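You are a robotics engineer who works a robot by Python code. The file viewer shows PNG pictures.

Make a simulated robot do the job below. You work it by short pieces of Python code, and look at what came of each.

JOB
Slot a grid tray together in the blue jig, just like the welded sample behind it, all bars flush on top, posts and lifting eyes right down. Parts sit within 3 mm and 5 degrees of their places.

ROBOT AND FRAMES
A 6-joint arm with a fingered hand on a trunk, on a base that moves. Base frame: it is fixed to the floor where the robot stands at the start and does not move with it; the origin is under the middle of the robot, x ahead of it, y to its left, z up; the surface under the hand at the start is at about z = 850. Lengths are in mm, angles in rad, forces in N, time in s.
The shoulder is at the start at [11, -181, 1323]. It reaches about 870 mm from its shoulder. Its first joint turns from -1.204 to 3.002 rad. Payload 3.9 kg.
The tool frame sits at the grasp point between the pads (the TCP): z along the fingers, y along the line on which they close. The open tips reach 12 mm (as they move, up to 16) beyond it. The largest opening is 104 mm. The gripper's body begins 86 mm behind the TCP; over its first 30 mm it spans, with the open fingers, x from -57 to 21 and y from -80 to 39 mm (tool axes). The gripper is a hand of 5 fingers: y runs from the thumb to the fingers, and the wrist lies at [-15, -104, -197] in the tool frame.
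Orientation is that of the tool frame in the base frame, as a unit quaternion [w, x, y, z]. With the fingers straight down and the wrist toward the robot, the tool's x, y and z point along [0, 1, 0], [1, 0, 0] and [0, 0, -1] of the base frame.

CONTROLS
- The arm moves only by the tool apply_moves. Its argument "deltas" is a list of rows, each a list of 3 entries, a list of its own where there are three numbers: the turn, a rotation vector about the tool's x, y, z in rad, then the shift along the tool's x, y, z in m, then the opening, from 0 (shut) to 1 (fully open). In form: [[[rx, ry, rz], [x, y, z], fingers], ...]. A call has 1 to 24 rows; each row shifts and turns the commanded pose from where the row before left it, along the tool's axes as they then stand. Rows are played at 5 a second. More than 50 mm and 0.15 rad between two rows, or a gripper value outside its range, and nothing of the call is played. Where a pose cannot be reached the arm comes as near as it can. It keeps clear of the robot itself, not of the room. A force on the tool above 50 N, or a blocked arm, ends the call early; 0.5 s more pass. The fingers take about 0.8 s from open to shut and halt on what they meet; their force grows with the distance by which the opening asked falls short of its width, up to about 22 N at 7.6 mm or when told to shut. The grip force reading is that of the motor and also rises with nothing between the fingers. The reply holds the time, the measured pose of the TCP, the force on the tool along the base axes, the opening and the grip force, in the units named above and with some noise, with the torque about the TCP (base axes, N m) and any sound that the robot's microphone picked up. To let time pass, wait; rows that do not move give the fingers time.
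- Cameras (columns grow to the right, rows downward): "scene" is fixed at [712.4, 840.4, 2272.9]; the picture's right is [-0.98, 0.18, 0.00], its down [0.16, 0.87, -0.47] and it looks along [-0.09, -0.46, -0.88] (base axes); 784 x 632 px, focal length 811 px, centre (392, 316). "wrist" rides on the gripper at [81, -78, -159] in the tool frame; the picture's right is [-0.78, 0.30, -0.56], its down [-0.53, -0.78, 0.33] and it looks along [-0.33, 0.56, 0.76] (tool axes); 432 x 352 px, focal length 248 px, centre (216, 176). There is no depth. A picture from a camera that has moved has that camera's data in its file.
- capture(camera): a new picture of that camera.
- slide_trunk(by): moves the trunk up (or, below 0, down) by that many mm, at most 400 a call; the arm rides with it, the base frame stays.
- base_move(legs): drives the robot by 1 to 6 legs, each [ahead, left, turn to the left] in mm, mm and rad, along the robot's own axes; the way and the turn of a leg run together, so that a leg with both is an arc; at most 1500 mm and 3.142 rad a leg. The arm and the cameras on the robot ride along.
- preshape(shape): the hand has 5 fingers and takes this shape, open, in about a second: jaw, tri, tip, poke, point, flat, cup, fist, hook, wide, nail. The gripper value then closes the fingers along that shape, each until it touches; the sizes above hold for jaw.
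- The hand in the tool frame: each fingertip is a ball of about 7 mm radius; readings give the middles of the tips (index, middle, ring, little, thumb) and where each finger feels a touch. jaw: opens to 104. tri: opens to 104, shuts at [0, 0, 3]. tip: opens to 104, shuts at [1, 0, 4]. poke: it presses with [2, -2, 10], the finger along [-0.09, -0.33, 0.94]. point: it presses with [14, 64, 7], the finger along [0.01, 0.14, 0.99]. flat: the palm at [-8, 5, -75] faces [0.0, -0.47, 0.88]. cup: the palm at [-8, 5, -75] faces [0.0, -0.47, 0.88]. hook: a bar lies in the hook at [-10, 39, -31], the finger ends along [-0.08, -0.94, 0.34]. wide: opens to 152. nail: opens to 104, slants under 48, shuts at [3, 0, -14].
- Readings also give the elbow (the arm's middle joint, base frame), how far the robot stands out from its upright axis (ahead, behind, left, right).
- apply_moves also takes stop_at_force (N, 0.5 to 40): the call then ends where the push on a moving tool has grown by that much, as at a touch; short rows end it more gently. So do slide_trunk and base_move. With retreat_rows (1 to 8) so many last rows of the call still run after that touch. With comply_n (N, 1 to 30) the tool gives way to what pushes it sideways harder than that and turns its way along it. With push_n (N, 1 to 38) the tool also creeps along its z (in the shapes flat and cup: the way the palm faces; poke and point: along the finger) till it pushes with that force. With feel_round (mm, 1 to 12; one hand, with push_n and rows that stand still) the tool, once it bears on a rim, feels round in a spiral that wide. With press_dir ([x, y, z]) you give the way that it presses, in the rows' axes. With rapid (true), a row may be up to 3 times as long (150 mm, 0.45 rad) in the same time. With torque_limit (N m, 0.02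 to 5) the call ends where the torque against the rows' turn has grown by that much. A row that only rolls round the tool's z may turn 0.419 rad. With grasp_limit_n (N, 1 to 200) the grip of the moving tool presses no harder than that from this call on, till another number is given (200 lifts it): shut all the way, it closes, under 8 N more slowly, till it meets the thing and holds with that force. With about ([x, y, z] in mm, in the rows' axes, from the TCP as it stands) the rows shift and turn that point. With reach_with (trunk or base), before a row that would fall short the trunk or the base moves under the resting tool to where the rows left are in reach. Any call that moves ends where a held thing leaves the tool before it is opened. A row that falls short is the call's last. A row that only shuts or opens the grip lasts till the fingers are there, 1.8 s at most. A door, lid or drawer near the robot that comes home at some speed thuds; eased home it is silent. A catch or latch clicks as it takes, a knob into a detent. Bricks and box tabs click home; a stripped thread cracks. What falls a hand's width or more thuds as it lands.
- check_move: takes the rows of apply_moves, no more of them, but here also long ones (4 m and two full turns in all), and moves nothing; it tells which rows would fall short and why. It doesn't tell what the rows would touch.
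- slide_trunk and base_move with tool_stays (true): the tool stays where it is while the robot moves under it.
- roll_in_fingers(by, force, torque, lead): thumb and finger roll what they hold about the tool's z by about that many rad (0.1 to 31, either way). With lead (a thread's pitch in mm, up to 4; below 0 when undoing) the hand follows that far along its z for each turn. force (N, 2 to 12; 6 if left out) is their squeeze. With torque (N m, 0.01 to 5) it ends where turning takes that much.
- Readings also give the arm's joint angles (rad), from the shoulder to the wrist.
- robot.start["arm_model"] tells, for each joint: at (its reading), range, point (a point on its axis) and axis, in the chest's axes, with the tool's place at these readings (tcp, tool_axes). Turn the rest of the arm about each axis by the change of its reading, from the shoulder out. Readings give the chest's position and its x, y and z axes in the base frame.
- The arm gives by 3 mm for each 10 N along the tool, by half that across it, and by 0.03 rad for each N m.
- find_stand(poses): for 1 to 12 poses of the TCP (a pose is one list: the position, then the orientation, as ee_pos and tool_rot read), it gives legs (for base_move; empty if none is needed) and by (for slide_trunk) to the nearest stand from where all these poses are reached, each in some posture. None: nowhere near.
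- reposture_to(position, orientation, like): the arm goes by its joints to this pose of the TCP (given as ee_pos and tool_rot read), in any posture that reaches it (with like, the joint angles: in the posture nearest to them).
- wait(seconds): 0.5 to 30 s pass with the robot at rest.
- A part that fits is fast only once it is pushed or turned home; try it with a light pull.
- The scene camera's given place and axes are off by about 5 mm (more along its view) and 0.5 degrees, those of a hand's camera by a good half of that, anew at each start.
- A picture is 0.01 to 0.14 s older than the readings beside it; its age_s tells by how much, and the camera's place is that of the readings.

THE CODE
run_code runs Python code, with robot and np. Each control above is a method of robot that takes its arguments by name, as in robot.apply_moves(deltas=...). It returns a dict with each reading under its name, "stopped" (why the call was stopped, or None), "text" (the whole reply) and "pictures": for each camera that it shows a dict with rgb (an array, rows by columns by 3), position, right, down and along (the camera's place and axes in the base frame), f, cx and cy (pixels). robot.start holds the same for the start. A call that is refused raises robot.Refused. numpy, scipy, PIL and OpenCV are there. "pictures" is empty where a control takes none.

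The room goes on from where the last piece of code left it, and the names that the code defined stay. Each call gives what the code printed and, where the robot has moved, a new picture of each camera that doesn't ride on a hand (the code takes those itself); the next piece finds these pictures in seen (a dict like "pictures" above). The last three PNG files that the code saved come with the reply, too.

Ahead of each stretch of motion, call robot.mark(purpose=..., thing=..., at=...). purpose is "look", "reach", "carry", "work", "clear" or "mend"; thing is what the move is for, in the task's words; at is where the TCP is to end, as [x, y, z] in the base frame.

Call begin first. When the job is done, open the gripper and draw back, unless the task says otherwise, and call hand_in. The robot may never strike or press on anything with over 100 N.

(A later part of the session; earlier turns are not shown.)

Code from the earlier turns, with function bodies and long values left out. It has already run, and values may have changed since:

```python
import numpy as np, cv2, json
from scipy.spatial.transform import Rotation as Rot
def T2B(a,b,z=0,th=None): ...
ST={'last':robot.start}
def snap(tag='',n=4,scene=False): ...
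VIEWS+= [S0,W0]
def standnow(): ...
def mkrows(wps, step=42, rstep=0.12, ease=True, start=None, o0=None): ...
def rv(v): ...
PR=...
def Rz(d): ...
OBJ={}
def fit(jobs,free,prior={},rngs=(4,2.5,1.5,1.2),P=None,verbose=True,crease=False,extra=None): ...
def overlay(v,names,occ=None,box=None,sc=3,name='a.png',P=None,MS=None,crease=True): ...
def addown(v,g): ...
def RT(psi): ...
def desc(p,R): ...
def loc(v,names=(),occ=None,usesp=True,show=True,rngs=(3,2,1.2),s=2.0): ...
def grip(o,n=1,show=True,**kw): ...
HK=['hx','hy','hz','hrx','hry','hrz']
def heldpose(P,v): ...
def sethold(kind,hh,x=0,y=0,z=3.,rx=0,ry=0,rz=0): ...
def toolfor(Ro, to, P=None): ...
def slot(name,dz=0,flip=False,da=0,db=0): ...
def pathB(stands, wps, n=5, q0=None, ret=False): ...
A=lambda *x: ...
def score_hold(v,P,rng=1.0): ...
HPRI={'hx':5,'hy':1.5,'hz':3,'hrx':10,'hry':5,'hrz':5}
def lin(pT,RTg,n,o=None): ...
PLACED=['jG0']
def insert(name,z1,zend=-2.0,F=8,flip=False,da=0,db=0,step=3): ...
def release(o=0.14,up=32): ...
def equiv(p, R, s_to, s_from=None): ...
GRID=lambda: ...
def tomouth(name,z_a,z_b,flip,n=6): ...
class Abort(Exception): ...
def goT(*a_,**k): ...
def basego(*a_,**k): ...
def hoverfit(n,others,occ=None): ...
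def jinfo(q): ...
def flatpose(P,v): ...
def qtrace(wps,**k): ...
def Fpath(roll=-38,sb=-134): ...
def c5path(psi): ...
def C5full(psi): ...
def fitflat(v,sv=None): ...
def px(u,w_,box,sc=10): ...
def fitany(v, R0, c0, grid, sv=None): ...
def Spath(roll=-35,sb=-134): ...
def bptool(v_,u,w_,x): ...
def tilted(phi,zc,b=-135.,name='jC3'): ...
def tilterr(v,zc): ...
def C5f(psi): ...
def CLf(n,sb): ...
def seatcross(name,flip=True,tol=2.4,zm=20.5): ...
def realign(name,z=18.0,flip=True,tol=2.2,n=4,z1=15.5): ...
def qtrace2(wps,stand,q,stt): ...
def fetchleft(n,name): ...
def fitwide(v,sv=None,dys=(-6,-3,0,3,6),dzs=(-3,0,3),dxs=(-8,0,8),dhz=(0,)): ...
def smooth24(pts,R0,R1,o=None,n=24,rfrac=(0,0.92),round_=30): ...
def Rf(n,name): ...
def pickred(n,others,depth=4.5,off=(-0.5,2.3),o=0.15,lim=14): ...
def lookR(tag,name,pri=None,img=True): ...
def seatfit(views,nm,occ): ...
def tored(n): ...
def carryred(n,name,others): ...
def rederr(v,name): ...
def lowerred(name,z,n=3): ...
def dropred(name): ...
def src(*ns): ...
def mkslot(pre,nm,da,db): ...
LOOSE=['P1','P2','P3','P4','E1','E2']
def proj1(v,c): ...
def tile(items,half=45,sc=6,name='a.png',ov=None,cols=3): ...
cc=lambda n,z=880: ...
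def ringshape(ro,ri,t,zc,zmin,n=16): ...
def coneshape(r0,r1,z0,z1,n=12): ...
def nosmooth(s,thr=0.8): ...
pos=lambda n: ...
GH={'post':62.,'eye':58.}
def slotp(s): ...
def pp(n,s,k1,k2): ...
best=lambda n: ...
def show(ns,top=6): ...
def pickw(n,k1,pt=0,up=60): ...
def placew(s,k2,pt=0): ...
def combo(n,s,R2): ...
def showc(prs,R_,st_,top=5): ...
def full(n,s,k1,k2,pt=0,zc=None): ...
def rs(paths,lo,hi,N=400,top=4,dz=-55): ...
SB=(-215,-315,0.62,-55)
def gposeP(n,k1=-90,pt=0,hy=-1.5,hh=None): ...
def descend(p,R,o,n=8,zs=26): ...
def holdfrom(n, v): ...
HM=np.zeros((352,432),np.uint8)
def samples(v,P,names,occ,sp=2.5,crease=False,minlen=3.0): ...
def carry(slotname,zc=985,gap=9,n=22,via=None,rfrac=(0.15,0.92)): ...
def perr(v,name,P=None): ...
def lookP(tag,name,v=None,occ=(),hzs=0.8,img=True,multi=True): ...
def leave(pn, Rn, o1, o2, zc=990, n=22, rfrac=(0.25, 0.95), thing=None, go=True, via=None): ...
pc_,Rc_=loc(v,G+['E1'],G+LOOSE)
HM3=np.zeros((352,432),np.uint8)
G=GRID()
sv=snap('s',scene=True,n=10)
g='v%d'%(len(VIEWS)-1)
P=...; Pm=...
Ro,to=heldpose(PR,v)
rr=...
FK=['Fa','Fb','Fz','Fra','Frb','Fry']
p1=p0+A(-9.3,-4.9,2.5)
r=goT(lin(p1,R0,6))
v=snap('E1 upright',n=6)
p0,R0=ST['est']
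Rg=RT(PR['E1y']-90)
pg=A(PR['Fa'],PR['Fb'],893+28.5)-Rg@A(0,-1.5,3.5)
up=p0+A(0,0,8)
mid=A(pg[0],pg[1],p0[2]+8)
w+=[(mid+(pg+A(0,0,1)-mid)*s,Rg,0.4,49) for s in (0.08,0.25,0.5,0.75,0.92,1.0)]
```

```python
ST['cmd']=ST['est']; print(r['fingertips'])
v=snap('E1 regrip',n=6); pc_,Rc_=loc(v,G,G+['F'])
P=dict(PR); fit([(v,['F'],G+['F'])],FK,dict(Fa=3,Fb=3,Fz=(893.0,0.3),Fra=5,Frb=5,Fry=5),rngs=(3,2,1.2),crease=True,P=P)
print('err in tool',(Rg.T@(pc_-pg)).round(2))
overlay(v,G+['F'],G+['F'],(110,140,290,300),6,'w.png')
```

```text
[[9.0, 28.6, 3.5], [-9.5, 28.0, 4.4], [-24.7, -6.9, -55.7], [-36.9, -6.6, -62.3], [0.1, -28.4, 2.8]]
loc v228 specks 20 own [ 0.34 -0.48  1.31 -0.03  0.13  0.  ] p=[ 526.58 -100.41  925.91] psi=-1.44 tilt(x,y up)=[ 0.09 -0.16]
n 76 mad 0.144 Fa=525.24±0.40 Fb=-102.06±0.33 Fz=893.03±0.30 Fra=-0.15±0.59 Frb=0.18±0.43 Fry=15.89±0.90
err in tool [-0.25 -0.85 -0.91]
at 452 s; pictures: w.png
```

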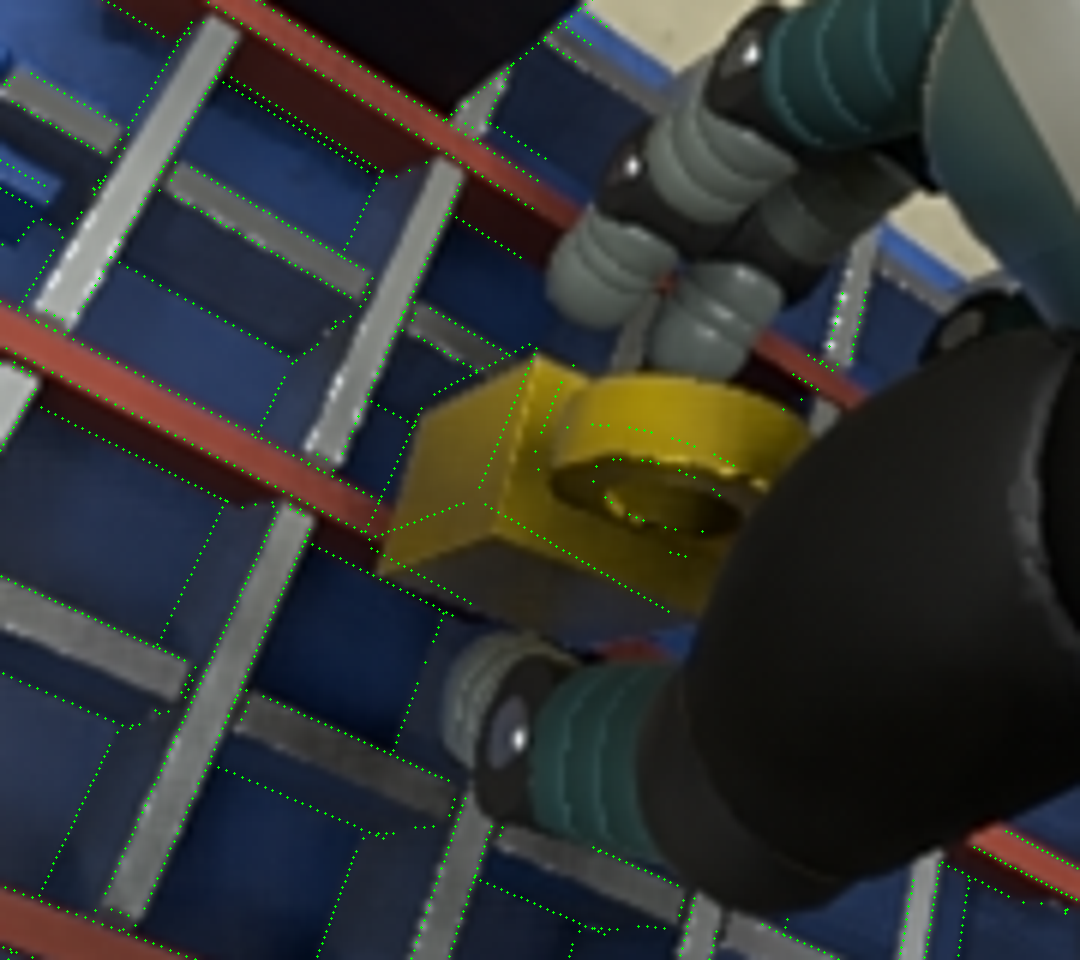

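```python
for k in FK: PR[k]=P[k]
PR.update(Fra=0.,Frb=0.)
Rg=RT(81+PR['Fry']-90); pg=A(PR['Fa'],PR['Fb'],893+28.0)-Rg@A(0,-1.0,3.5)
w=lin(pg,Rg,3); w=[(p,R,o,s) for (p,R,_,s),o in zip(w,(0.38,0.33,0.29))]
r=goT(w); r=grip(0.0,grasp_limit_n=16); print(r['fingertips'],r.get('touch')); ST['cmd']=ST['est']
v=snap('E1 closed2',n=6); pc_,Rc_=loc(v,G,G+['F']); ST['HM']=HM
sethold('eye',28.,0,-1.8,pc_[2]-893-28.)
fit([(v,['h'])],HK,dict(HPRI,hz=(PR['hz'],0.5)),rngs=(4,3,2,1.2),crease=True); perr(v,'jEa')
overlay(v,G+['h'],G+['h'],(110,140,290,300),6,'w.png')
```

```text
t 453.5 T [ 528.1 -101.6  925.5] psi 7.11 tilt [-0.22 -0.14] F [0.5, 0.6, 0.1] M [-0.01, 0.02, -0.01] w 29.2 g 0.1 stop None
   > joints allow a turn about the tool's z of: [1.571, -1.396]
   > stops so far: 1, the hardest at 52 N
t 454.5 T [ 528.3 -101.6  925.4] psi 7.11 tilt [-0.16 -0.04] F [-0.1, -0.1, -0.4] M [0.02, 0.01, -0.03] w 18.5 g 16.7 stop None
   > mean force: [0.47, 0.31, 0.11]
   > touch: [[8.9, 9.7, 4.6], [-8.9, 9.6, 3.8], -, -, [0.3, -12.7, 3.1]]
   > joints allow a turn about the tool's z of: [1.571, -1.396]
   > stops so far: 1, the hardest at 52 N
[[8.3, 15.0, 3.1], [-7.5, 16.7, 4.4], [-25.7, -6.8, -56.6], [-35.7, -8.2, -62.8], [0.0, -19.1, 2.9]] [[8.9, 9.7, 4.6], [-8.9, 9.6, 3.8], None, None, [0.3, -12.7, 3.1]]
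loc v229 specks 27 own [ 1.   -0.62  1.15  0.1   0.04  0.04] p=[ 527.74 -102.09  925.21] psi=7.06 tilt(x,y up)=[-0.11 -0.18]
n 68 mad 0.152 hx=0.36±0.24 hy=-2.65±0.32 hz=4.20±0.49 hrx=0.06±0.42 hry=0.07±0.55 hrz=-1.12±0.91
 foot err a,b [-9.65 -8.23] foot above grid top 0.04 rot about a,b,z [-0.06  0.23  7.94]
at 454 s; pictures: scene, w.png
```

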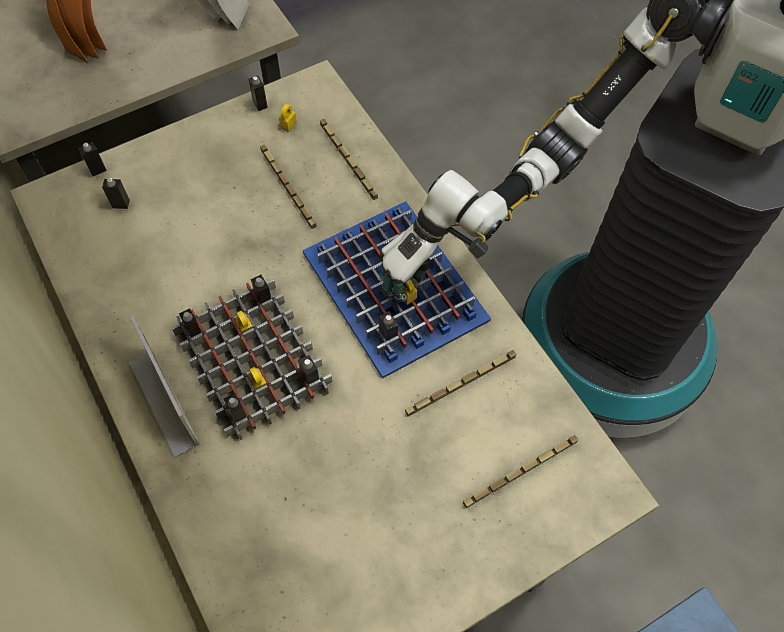

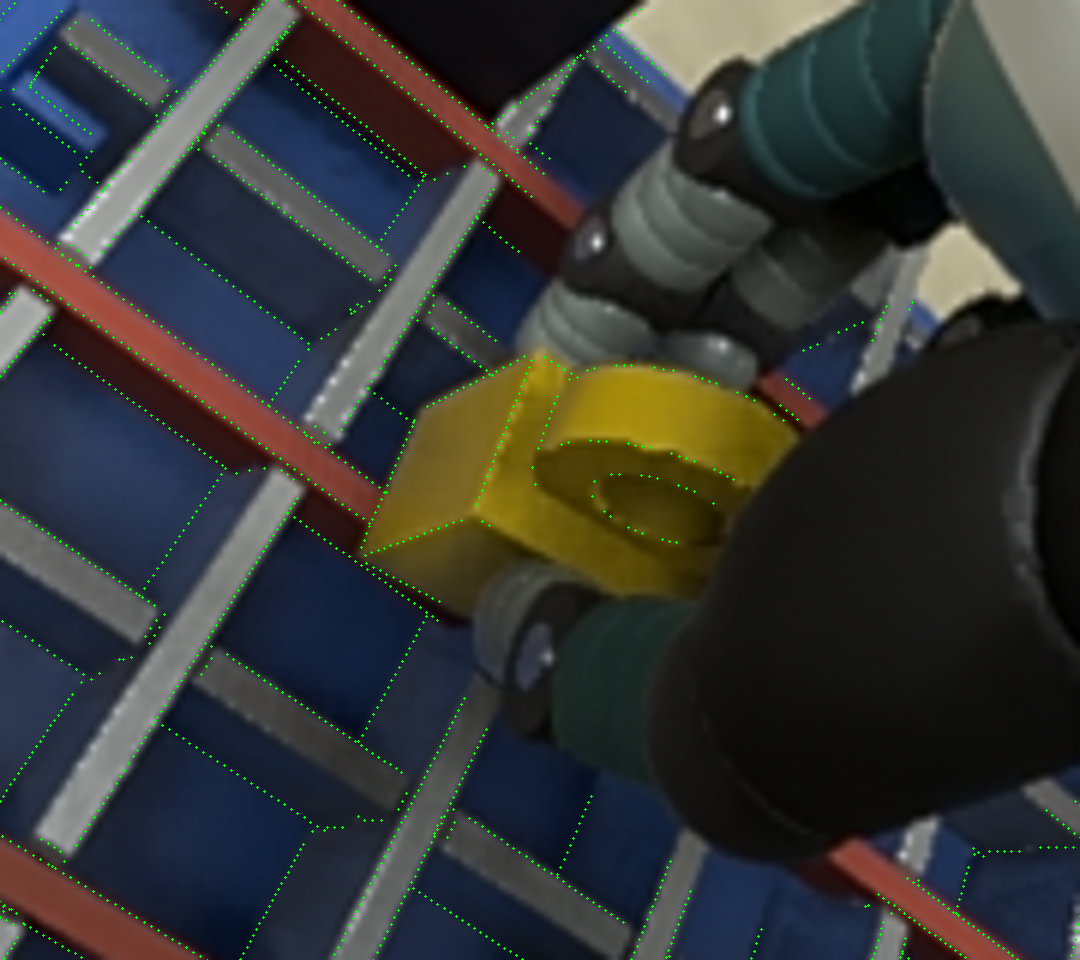

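```python
p0,R0=ST['est']; p1,R1=toolfor(*slot('jEa',PR['H']+5))
w=smooth24([p0,p0+A(0,0,7),p1],R0,R1,None,n=7,rfrac=(0.3,1.0),round_=4)
robot.mark(purpose='mend',thing='lifting eye',at=T2B(*toolfor(*slot('jEa',12))[0]).tolist())
r=goT(w); print(r['fingertips'],r.get('touch')); ST['cmd']=ST['est']
v,sv=lookP('E1 over2','jEa')
```

```text
t 456.2 T [536.8 -93.3 929.8] psi -0.9 tilt [0.13 0.19] F [0.2, 0.3, -2.0] M [0.01, 0.01, 0.0] w 17.4 g 15.6 stop None
   > touch: [[8.8, 10.6, 4.6], [-9.0, 11.0, 3.4], -, -, [-1.1, -12.8, 3.4]]
   > joints allow a turn about the tool's z of: [1.396, -1.571]
   > stops so far: 1, the hardest at 52 N
[[8.3, 15.0, 3.1], [-8.4, 14.8, 3.6], [-24.9, -4.8, -65.4], [-37.4, -5.0, -70.3], [-1.5, -18.5, 2.5]] [[8.8, 10.6, 4.6], [-9.0, 11.0, 3.4], None, None, [-1.1, -12.8, 3.4]]
loc v230 specks 28 own [-0.49 -0.92  0.19 -0.09  0.06  0.05] p=[536.71 -94.65 929.43] psi=-0.82 tilt(x,y up)=[0.05 0.12]
score 42.8
n 69 mad 0.128 hx=0.36±0.32 hy=-2.42±0.42 hz=4.12±0.75 hrx=1.05±0.46 hry=-0.37±0.58 hrz=-3.15±0.93
 foot err a,b [-0.74 -0.53] foot above grid top 4.33 rot about a,b,z [-0.32  0.93  2.08]
n 72 mad 0.111 hx=0.39±0.32 hy=-2.43±0.41 hz=4.09±0.74 hrx=1.04±0.46 hry=-0.41±0.59 hrz=-3.17±0.92
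 foot err a,b [-0.74 -0.53] foot above grid top 4.35 rot about a,b,z [-0.36  0.91  2.1 ]
at 456 s; pictures: scene, w.png, s.png
```

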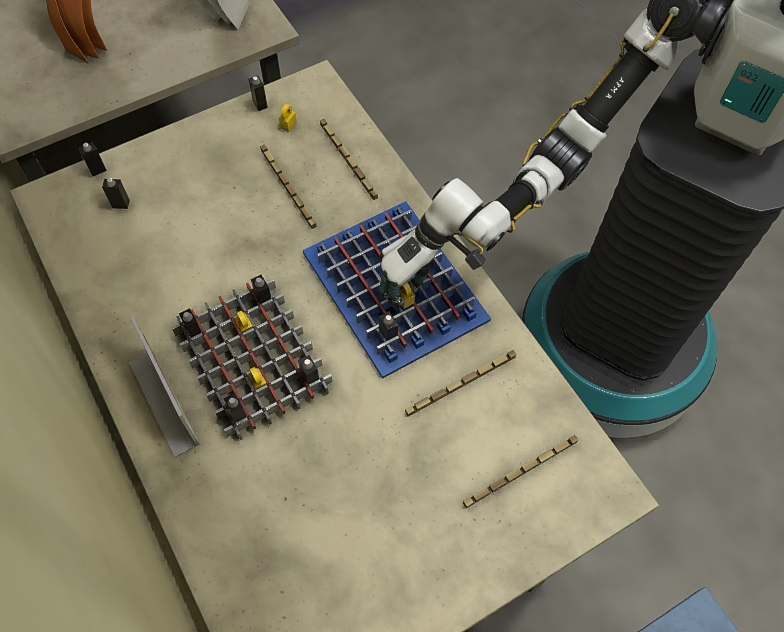

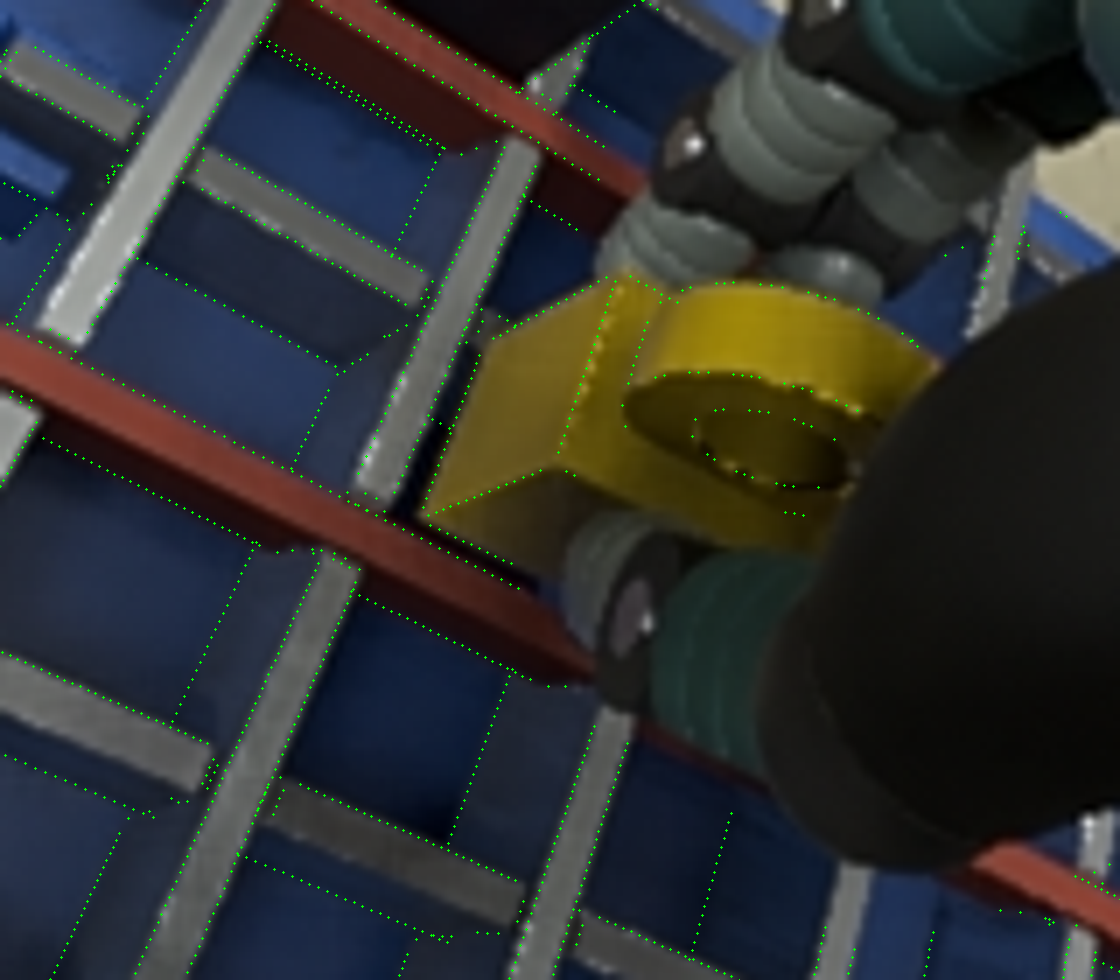

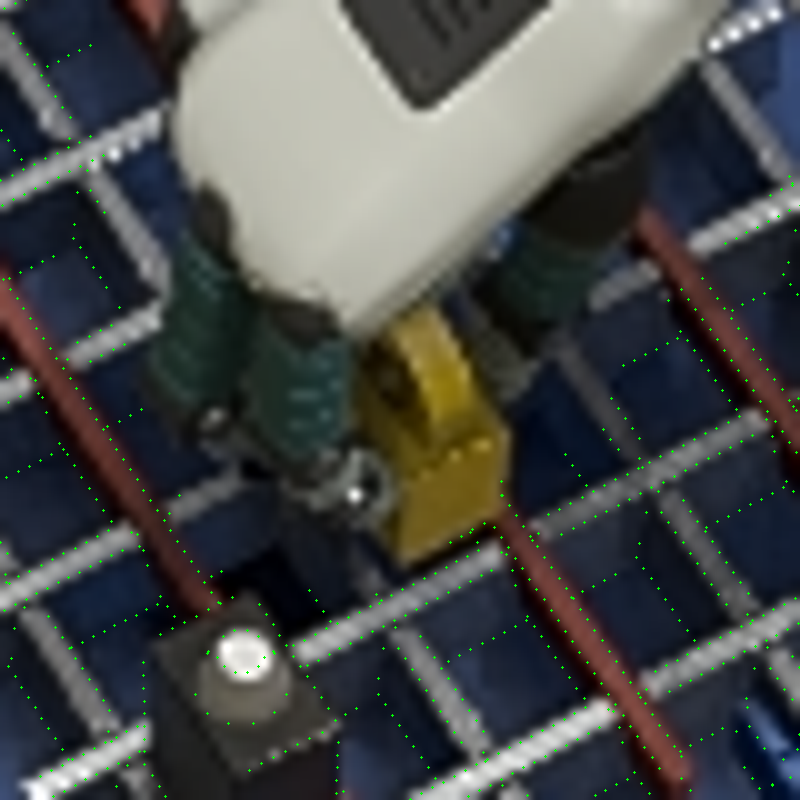

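```python
r=insert('jEa',PR['H']+1.5,zend=9.5,F=6,step=4); print(r['fingertips'],r.get('touch'))
v,sv=lookP('E1 in','jEa',multi=False,hzs=1.5)
```

```text
t 458.1 T [537.1 -93.1 906.5] psi -3.03 tilt [0.25 1.1 ] F [1.6, -0.4, -1.8] M [-0.02, 0.01, 0.09] w 16.7 g 16.3 stop None
   > touch: [[8.8, 10.3, 3.7], [-8.1, 10.6, 4.1], -, -, [-0.5, -13.0, 2.6]]
   > joints allow a turn about the tool's z of: [1.396, -1.571]
   > stops so far: 1, the hardest at 52 N
[[8.3, 15.0, 3.1], [-8.4, 14.8, 3.6], [-25.1, -3.6, -64.5], [-37.4, -5.0, -70.3], [-0.7, -17.6, 3.2]] [[8.8, 10.3, 3.7], [-8.1, 10.6, 4.1], None, None, [-0.5, -13.0, 2.6]]
loc v232 specks 18 own [ 0.02 -0.26  0.67 -0.    0.16  0.09] p=[536.51 -93.54 906.87] psi=-3.01 tilt(x,y up)=[0.3  1.06]
score 32.8
n 60 mad 0.119 hx=0.34±0.50 hy=-2.83±0.60 hz=4.20±1.23 hrx=0.97±0.56 hry=-1.39±0.65 hrz=-2.49±1.04
 foot err a,b [-0.78  0.3 ] foot above grid top -18.35 rot about a,b,z [-1.12 -0.07 -0.77]
n 62 mad 0.113 hx=0.38±0.50 hy=-2.86±0.59 hz=4.22±1.23 hrx=0.97±0.54 hry=-1.52±0.64 hrz=-2.38±1.07
 foot err a,b [-0.8   0.28] foot above grid top -18.37 rot about a,b,z [-1.24 -0.07 -0.88]
at 458 s; pictures: scene, w.png, s.png
```

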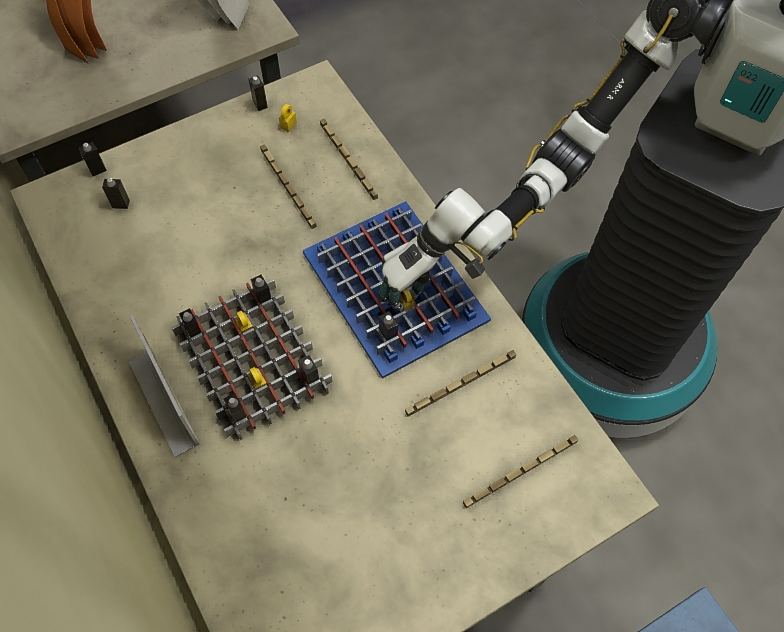

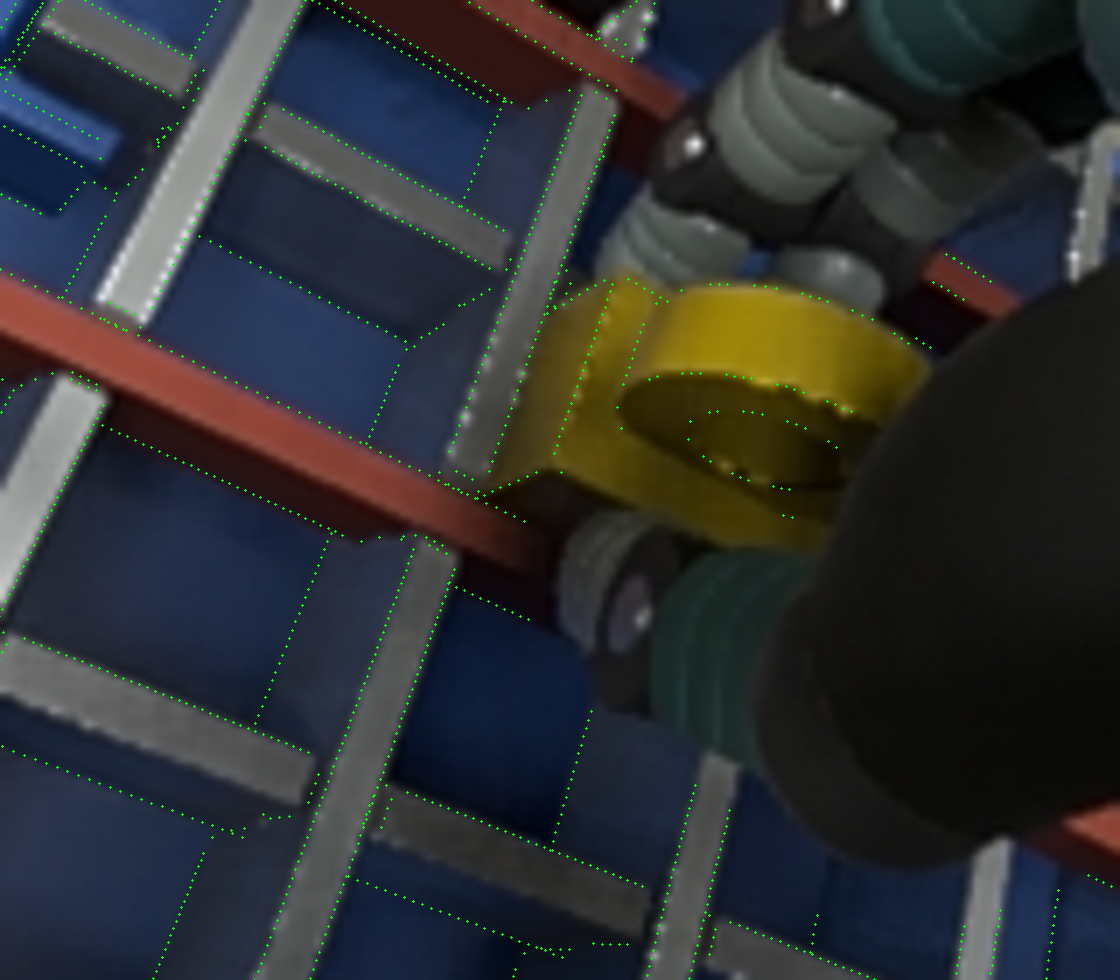

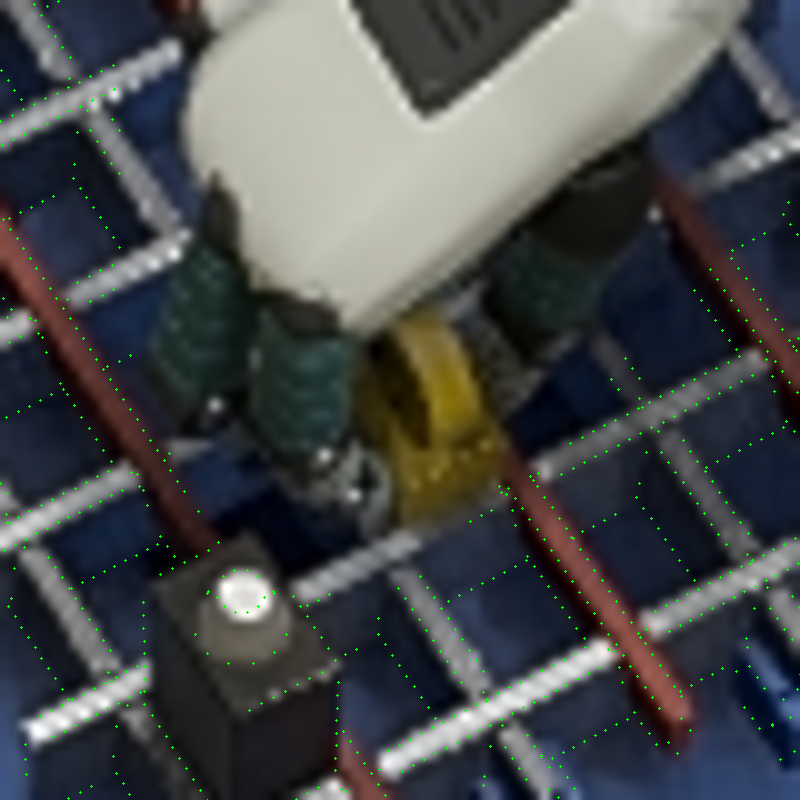

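```python
def seatP(views,nm,z0=0.,mask=None):
    k='q'+nm; PR.update({k+x:0. for x in ('a','b','z','p','r','y')}); PR[k+'z']=z0
    OBJ[k]=(OBJ[nm][0],lambda P,v_: (lambda Rt:(rv(np.radians([P[k+'r'],P[k+'p'],P[k+'y']]))@Rt[0],Rt[1]+A(P[k+'a'],P[k+'b'],P[k+'z'])))(OBJ[nm][1](P,v_)))
    occ=[o for o in GRID() if o!=nm]+[k]
    fit([(x,[k],occ) for x in views],[k+x for x in ('a','b','z','p','r','y')],{k+'a':(0,0.7),k+'b':(0,0.7),k+'z':(z0,4),k+'p':(0,1.),k+'r':(0,1.),k+'y':(0,2.)},rngs=(3,2,1.2),crease=True); return k
p,R=release(0.3)
G=GRID(); v=snap('E1 dropped'); loc(v,G,G+['jEa']); v['mask']=HM
k=seatP([v],'jEa')
overlay(v,G+['jEa'],G+['jEa'],(110,160,270,300),7,'w.png')
```

```text
t 459.4 T [535.7 -91.6 906. ] psi -3.03 tilt [0.25 1.1 ] F [0.1, 0.3, 0.0] M [-0.02, 0.01, 0.01] w 32.4 g 0.0 stop None
   > mean force: [0.52, 0.01, -0.62]
   > joints allow a turn about the tool's z of: [1.396, -1.571]
   > stops so far: 1, the hardest at 52 N
[[7.4, 22.8, 3.8], [-7.9, 21.7, 4.2], [-25.3, -8.0, -57.4], [-35.7, -9.2, -63.1], [0.2, -24.0, 2.6]]
loc v234 specks 16 own [ 0.94  0.04  0.43 -0.08  0.04  0.05] p=[536.43 -93.44 905.93] psi=-3.07 tilt(x,y up)=[0.34 1.03]
n 40 mad 0.202 qjEaa=0.11±0.61 qjEab=0.34±0.58 qjEaz=-0.83±1.46 qjEap=-0.04±0.70 qjEar=-0.39±0.80 qjEay=0.51±1.08
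at 459 s; pictures: scene, w.png
```

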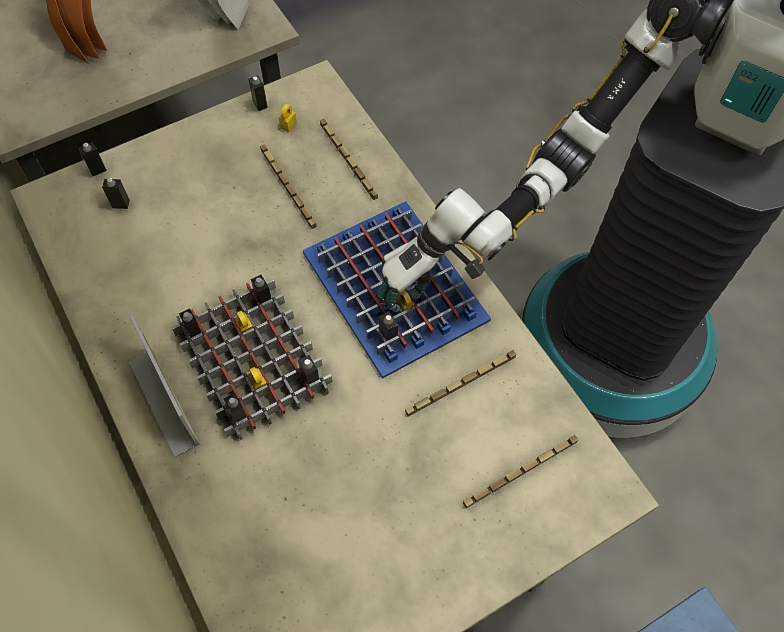

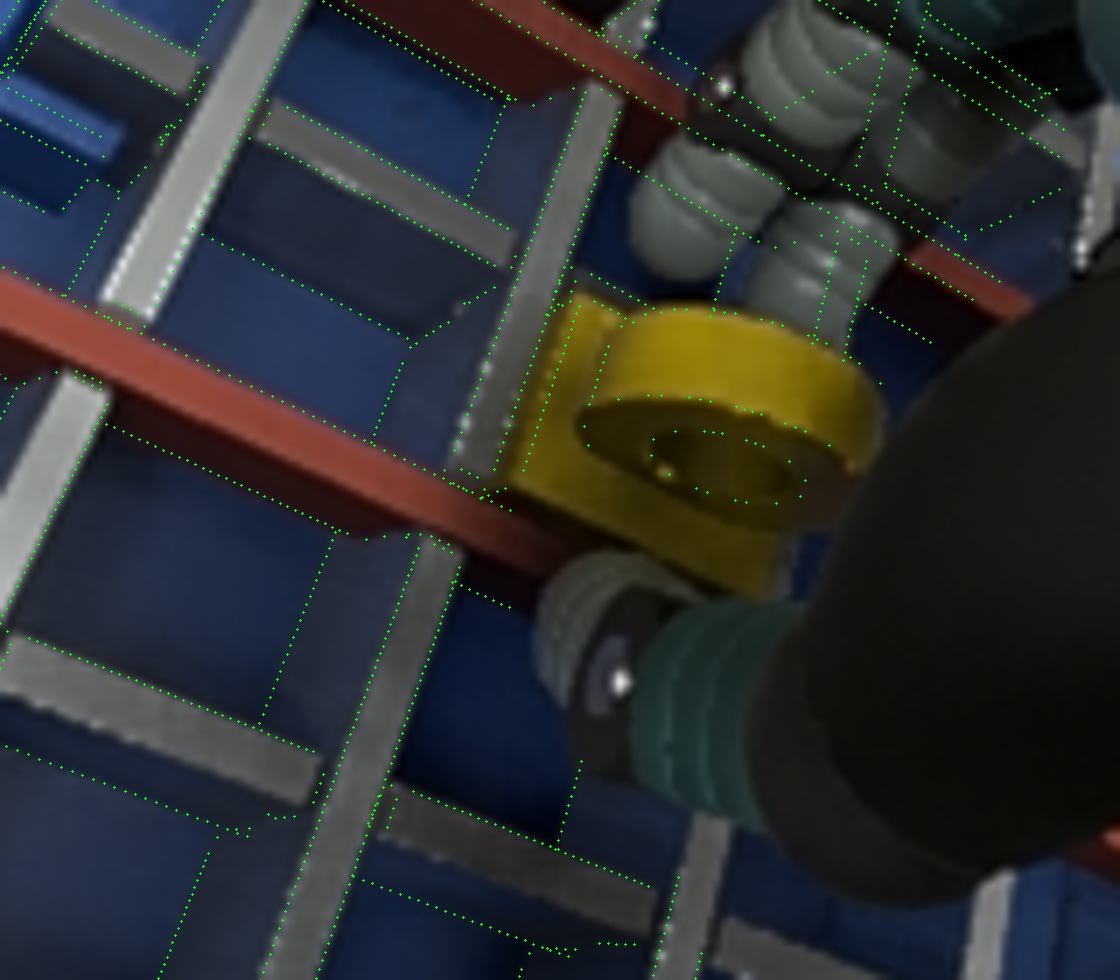

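```python
PLACED.append('jEa'); G=GRID()
p,R=gposeP('P4'); hov=A(p[0],p[1],985); pe,Re=equiv(hov,R,SB[:3]+(standnow()[3],)); print(desc(pe,Re))
ST['est']=ST['cmd']; p0,R0=ST['est']
w=smooth24([p0,A(p0[0],p0[1],985),pe],R0,Re,None,n=18,rfrac=(0.25,0.95),round_=35)
w=[(p_,R_,0.3 if i<6 else 0.48,s) for i,(p_,R_,o,s) in enumerate(w)]
W,Q=qtrace(w); rows=mkrows(w,42,start=ST['est']); print(len(rows)); print(np.array([x[0] for x in w]).round().T[:,:9])
print(pathB([SB],full('P4','Pb',-90,0,zc=1000),q0=Q[-1]).round(2))
```

```text
p=[ 514.19 -551.47  985.  ] psi=-9.43 tilt(x,y up)=[0. 0.]
margin 0.36 q1max 1.27 maxstep 0.12 rows 18 end q [ 0.32  1.23  0.    1.    1.06 -1.    0.11]
18
[[ 537.  537.  537.  537.  535.  533.  531.  529.  527.]
 [ -94.  -94.  -94. -102. -136. -174. -213. -251. -290.]
 [ 911.  924.  946.  974.  985.  985.  985.  985.  985.]]
[[0.26 0.29 0.21 0.19 0.2 ]]
at 459 s; pictures: none, as the robot has not moved
```

```python
robot.mark(purpose='clear',thing='lifting eye',at=T2B(*pe).tolist())
r=goT(w)
ST['thing']='post'; robot.mark(purpose='reach',thing='post',at=T2B(*hov).tolist())
r=basego(*SB[:3])
v=snap('P4 hover'); loc(v,LOOSE,LOOSE,s=4,rngs=(5,3,2,1.2))
P_=dict(PR); fit([(v,['P4'],LOOSE)],pos('P4'),{k:2 for k in pos('P4')},rngs=(2.5,1.5,1),crease=True,P=P_)
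overlay(v,LOOSE,LOOSE,None,3,'a.png')
```

```text
t 464.2 T [ 511.1 -549.7  985.8] psi -9.56 tilt [-0.15 -0.18] F [-1.0, 0.4, -0.2] M [-0.04, -0.02, 0.0] w 49.1 g 0.0 stop None
   > joints allow a turn about the tool's z of: [1.396, -0.349]
   > stops so far: 1, the hardest at 52 N
t 467.3 T [ 541.7 -721.8  985.5] psi -0.9 tilt [-0.09  0.07] F [-0.4, -0.4, -0.4] M [-0.01, -0.01, 0.0] w 49.1 g 0.1 stop None
   > stops so far: 1, the hardest at 52 N
stand [-215.46 -311.93    0.61  -55.3 ] p=[ 542.56 -727.37  985.  ] psi=-1.07 tilt(x,y up)=[0. 0.]
loc v235 specks 69 own [-1.45  1.3   1.66 -0.14  0.08 -0.  ] p=[ 540.2  -721.18  986.94] psi=-0.82 tilt(x,y up)=[-0.19 -0.02]
n 73 mad 0.127 P4a=544.96±0.17 P4b=-725.67±0.20 P4y=88.11±1.00
at 467 s; pictures: scene, a.png
```

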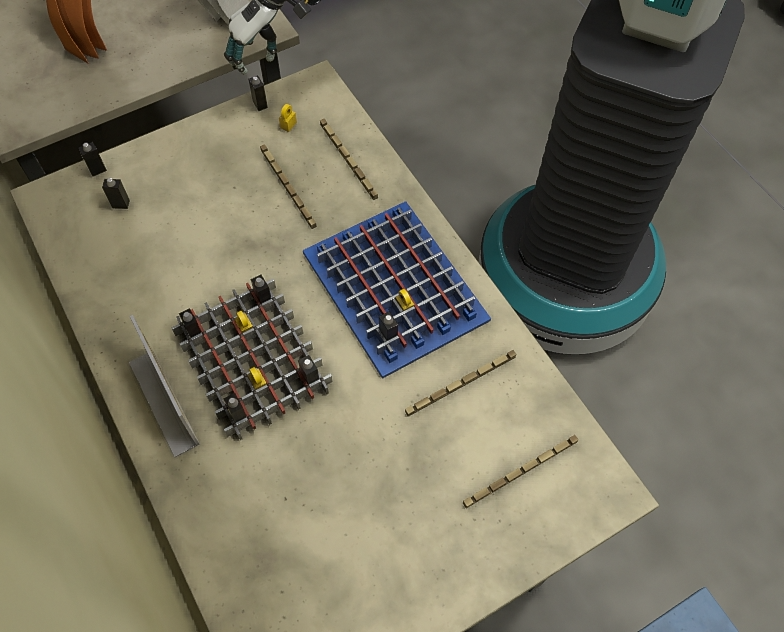

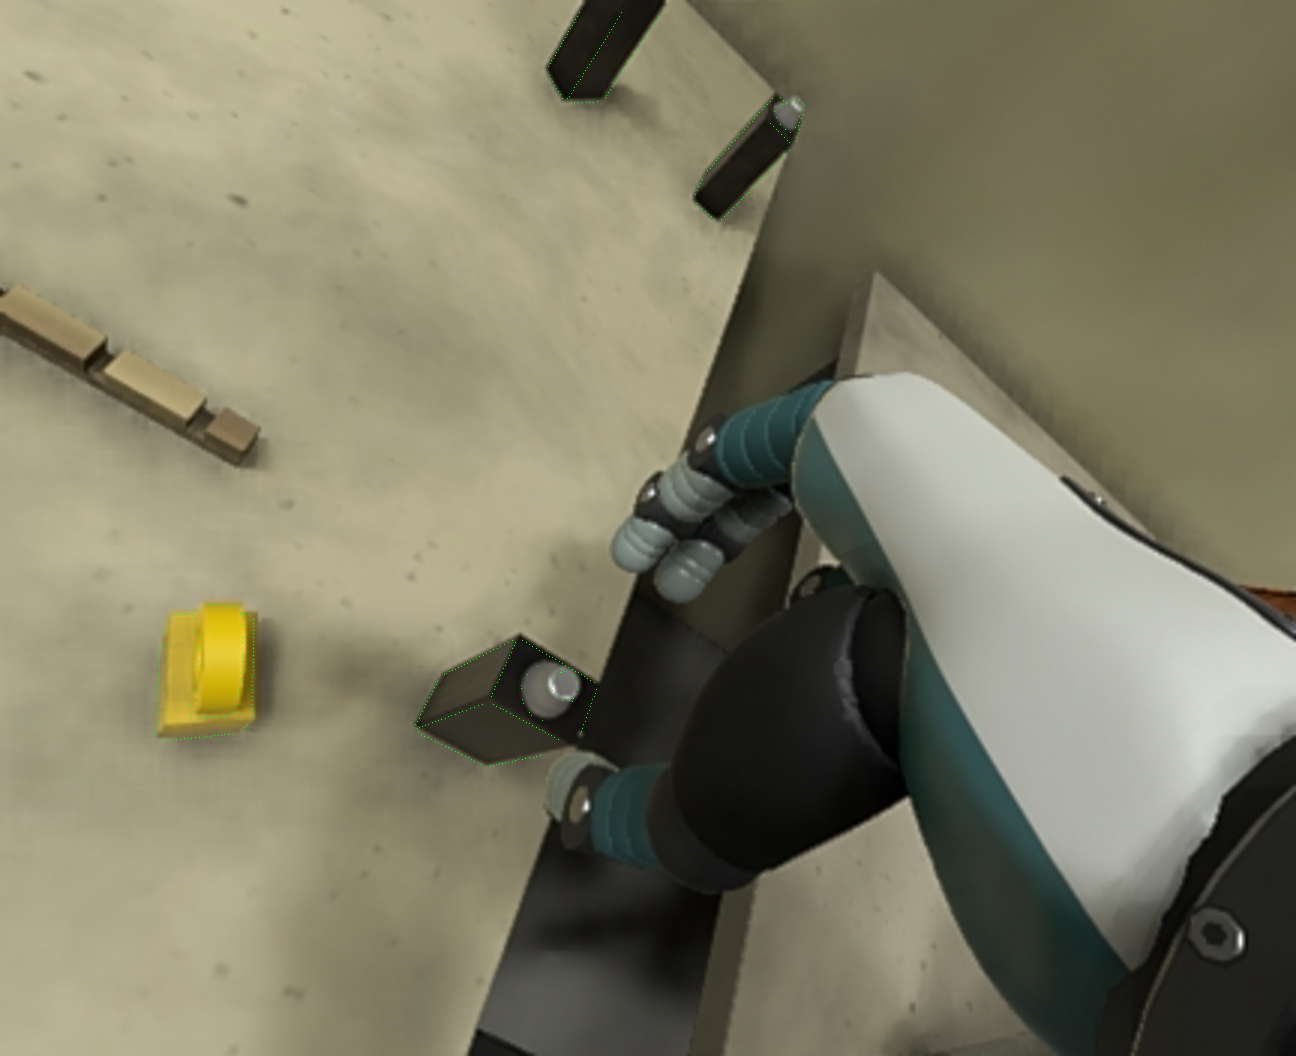

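```python
def pickP(n,k1=-90,pt=0,o=0.4,lim=16,tol=(3.0,2.5,3.0),hy=-1.5):
    p,R=gposeP(n,k1,pt,hy); robot.mark(purpose='reach',thing=ST['thing'],at=T2B(*p).tolist())
    w=descend(p+A(0,0,0.7),R,o); W,Q=qtrace(w)
    if W<0.05: raise Abort('margin')
    r=goT(w); ST['cmd']=ST['est']
    v=snap(n+' grasp'); pc_,Rc_=loc(v,[n],LOOSE); e=R.T@(pc_-p); print('err in tool',e.round(2))
    if (np.abs(e)>tol).any(): overlay(v,LOOSE,LOOSE,None,3,'a.png'); raise Abort('off')
    return closeP(n,v,lim)
def closeP(n,v,lim=16):
    holdfrom(n,v); r=grip(0.0,grasp_limit_n=lim); print(r['fingertips'],r.get('touch'))
    v=snap(n+' closed'); LOOSE.remove(n); loc(v); ST['HM']=HM
    fit([(v,['h'])],HK,dict(HPRI,hz=(PR['hz'],0.6)),rngs=(3,2,1.2),crease=True)
    overlay(v,['h'],['h'],(110,160,270,300),7,'a.png'); return v
for k in pos('P4'): PR[k]=P_[k]
GH['post']=59.
v=pickP('P4')
```

```text
margin 0.48 q1max 1.27 maxstep 0.05 rows 8 end q [ 0.4   1.09  0.    0.83  0.95 -0.91  0.02]
t 469.4 T [ 547.1 -725.4  912.2] psi -1.56 tilt [ 0.12 -0.23] F [0.1, 0.4, -0.1] M [0.04, 0.05, 0.0] w 39.8 g 0.1 stop None
   > joints allow a turn about the tool's z of: [1.047, -0.175]
   > stops so far: 1, the hardest at 52 N
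loc v236 specks 40 own [-2.48 -0.42  0.56 -0.09 -0.02 -0.07] p=[ 546.63 -725.84  913.13] psi=-1.58 tilt(x,y up)=[ 0.02 -0.1 ]
err in tool [-0.11  0.18  0.65]
hold0 [ 0.12 -1.67  2.85] [-0.1  -0.02  0.31]
t 470.7 T [ 548.6 -725.   913.8] psi -1.63 tilt [ 0.03 -0.16] F [-0.2, 0.6, 0.0] M [-0.01, 0.02, 0.01] w 19.0 g 13.7 stop None
   > mean force: [-0.17, 0.05, 0.49]
   > touch: [[9.0, 9.2, 4.2], [-8.3, 10.9, 4.4], -, -, [-0.2, -13.6, 3.8]]
   > joints allow a turn about the tool's z of: [1.047, -0.175]
   > stops so far: 1, the hardest at 52 N
[[9.5, 16.7, 3.8], [-8.7, 17.8, 4.2], [-24.6, -7.0, -56.3], [-37.5, -8.1, -62.1], [-0.7, -20.6, 3.6]] [[9.0, 9.2, 4.2], [-8.3, 10.9, 4.4], None, None, [-0.2, -13.6, 3.8]]
loc v237 specks 42 own [-1.31  0.02  0.58 -0.13 -0.07 -0.1 ] p=[ 547.36 -725.45  912.81] psi=-1.62 tilt(x,y up)=[-0.01 -0.02]
n 93 mad 0.116 hx=-0.53±0.27 hy=-2.67±0.32 hz=2.91±0.56 hrx=-0.06±0.25 hry=-0.19±0.25 hrz=-0.04±0.65
at 471 s; pictures: scene, a.png
```

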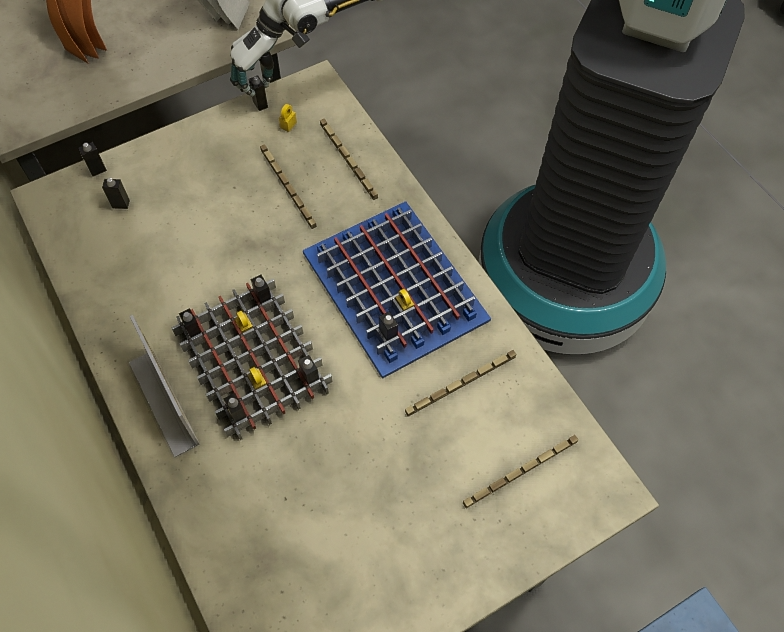

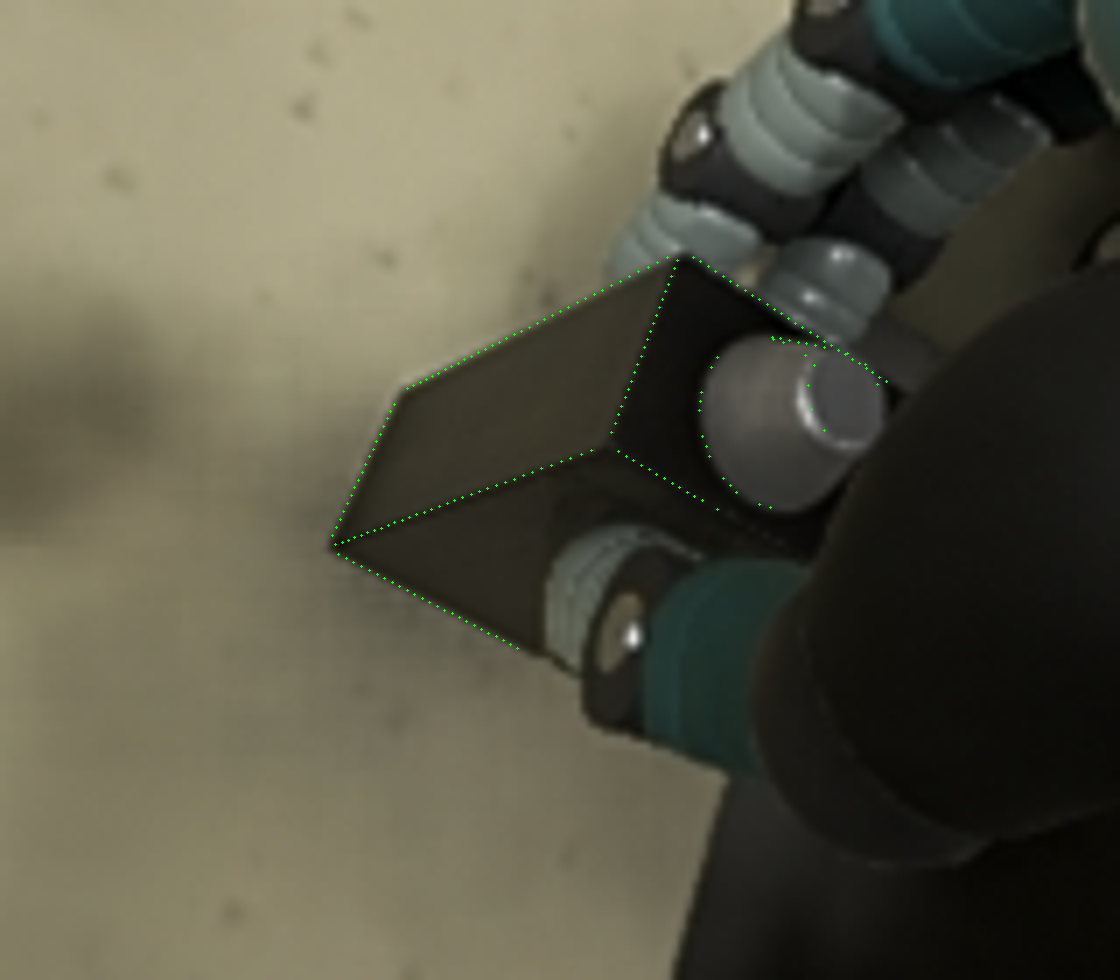

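```python
def carrygo(sl,zc,tag,n=24,**k):
    w=carry(sl,zc=zc,n=n,**k); W,Q=qtrace(w); rows=mkrows(w,49,start=ST['est']); print(len(rows)); print(np.array([x[0] for x in w]).round().T[:,list(range(7))+list(range(-5,0))])
    if W<0.1 or len(rows)>24: raise Abort('plan')
    robot.mark(purpose='carry',thing=ST['thing'],at=T2B(*toolfor(*slot(sl,flip=k.get('flip',False)))[0]).tolist())
    r=goT(w,step=49); print(r['fingertips'],r.get('touch')); ST['cmd']=ST['est']
    return lookP(tag,sl)
v,sv=carrygo('jPb',1000,'P4 over',gap=11)
```

```text
margin 0.19 q1max 1.31 maxstep 0.18 rows 24 end q [ 0.97 -0.21  0.    0.82 -0.57 -1.31  0.77]
24
[[ 547.  547.  547.  547.  544.  539.  533.  453.  450.  448.  447.  447.]
 [-725. -725. -725. -724. -706. -668. -626.  -94.  -70.  -59.  -55.  -54.]
 [ 917.  928.  947.  972.  996. 1000. 1000. 1000.  994.  981.  970.  966.]]
t 476.7 T [450.7 -53.6 966.4] psi 0.09 tilt [ 0.35 -0.1 ] F [0.9, 0.5, -2.2] M [-0.03, 0.01, -0.01] w 17.0 g 15.5 stop None
   > touch: [[8.0, 11.5, 2.8], [-9.1, 9.9, 3.9], -, -, [0.1, -12.9, 2.9]]
   > joints allow a turn about the tool's z of: [0.524, -1.571]
   > stops so far: 1, the hardest at 52 N
[[7.7, 14.9, 2.2], [-9.0, 14.8, 4.0], [-25.4, -3.9, -65.3], [-35.9, -4.9, -70.6], [0.3, -17.9, 3.4]] [[8.0, 11.5, 2.8], [-9.1, 9.9, 3.9], None, None, [0.1, -12.9, 2.9]]
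loc v238 specks 49 own [ 0.6   0.17  0.31 -0.08 -0.03  0.02] p=[450.87 -54.96 966.9 ] psi=0.18 tilt(x,y up)=[ 0.4  -0.14]
score 51.3
n 95 mad 0.1 hx=-0.58±0.34 hy=-2.23±0.40 hz=2.82±0.72 hrx=-0.11±0.41 hry=2.28±0.32 hrz=0.16±0.86
 foot err a,b [4.18 1.49] foot above grid top 12.17 rot about a,b,z [ 2.67  0.04 -0.23]
n 110 mad 0.11 hx=-0.57±0.30 hy=-2.23±0.36 hz=2.79±0.64 hrx=-0.08±0.40 hry=2.27±0.32 hrz=0.10±0.85
 foot err a,b [4.15 1.49] foot above grid top 12.19 rot about a,b,z [ 2.67  0.07 -0.17]
at 477 s; pictures: scene, w.png, s.png
```

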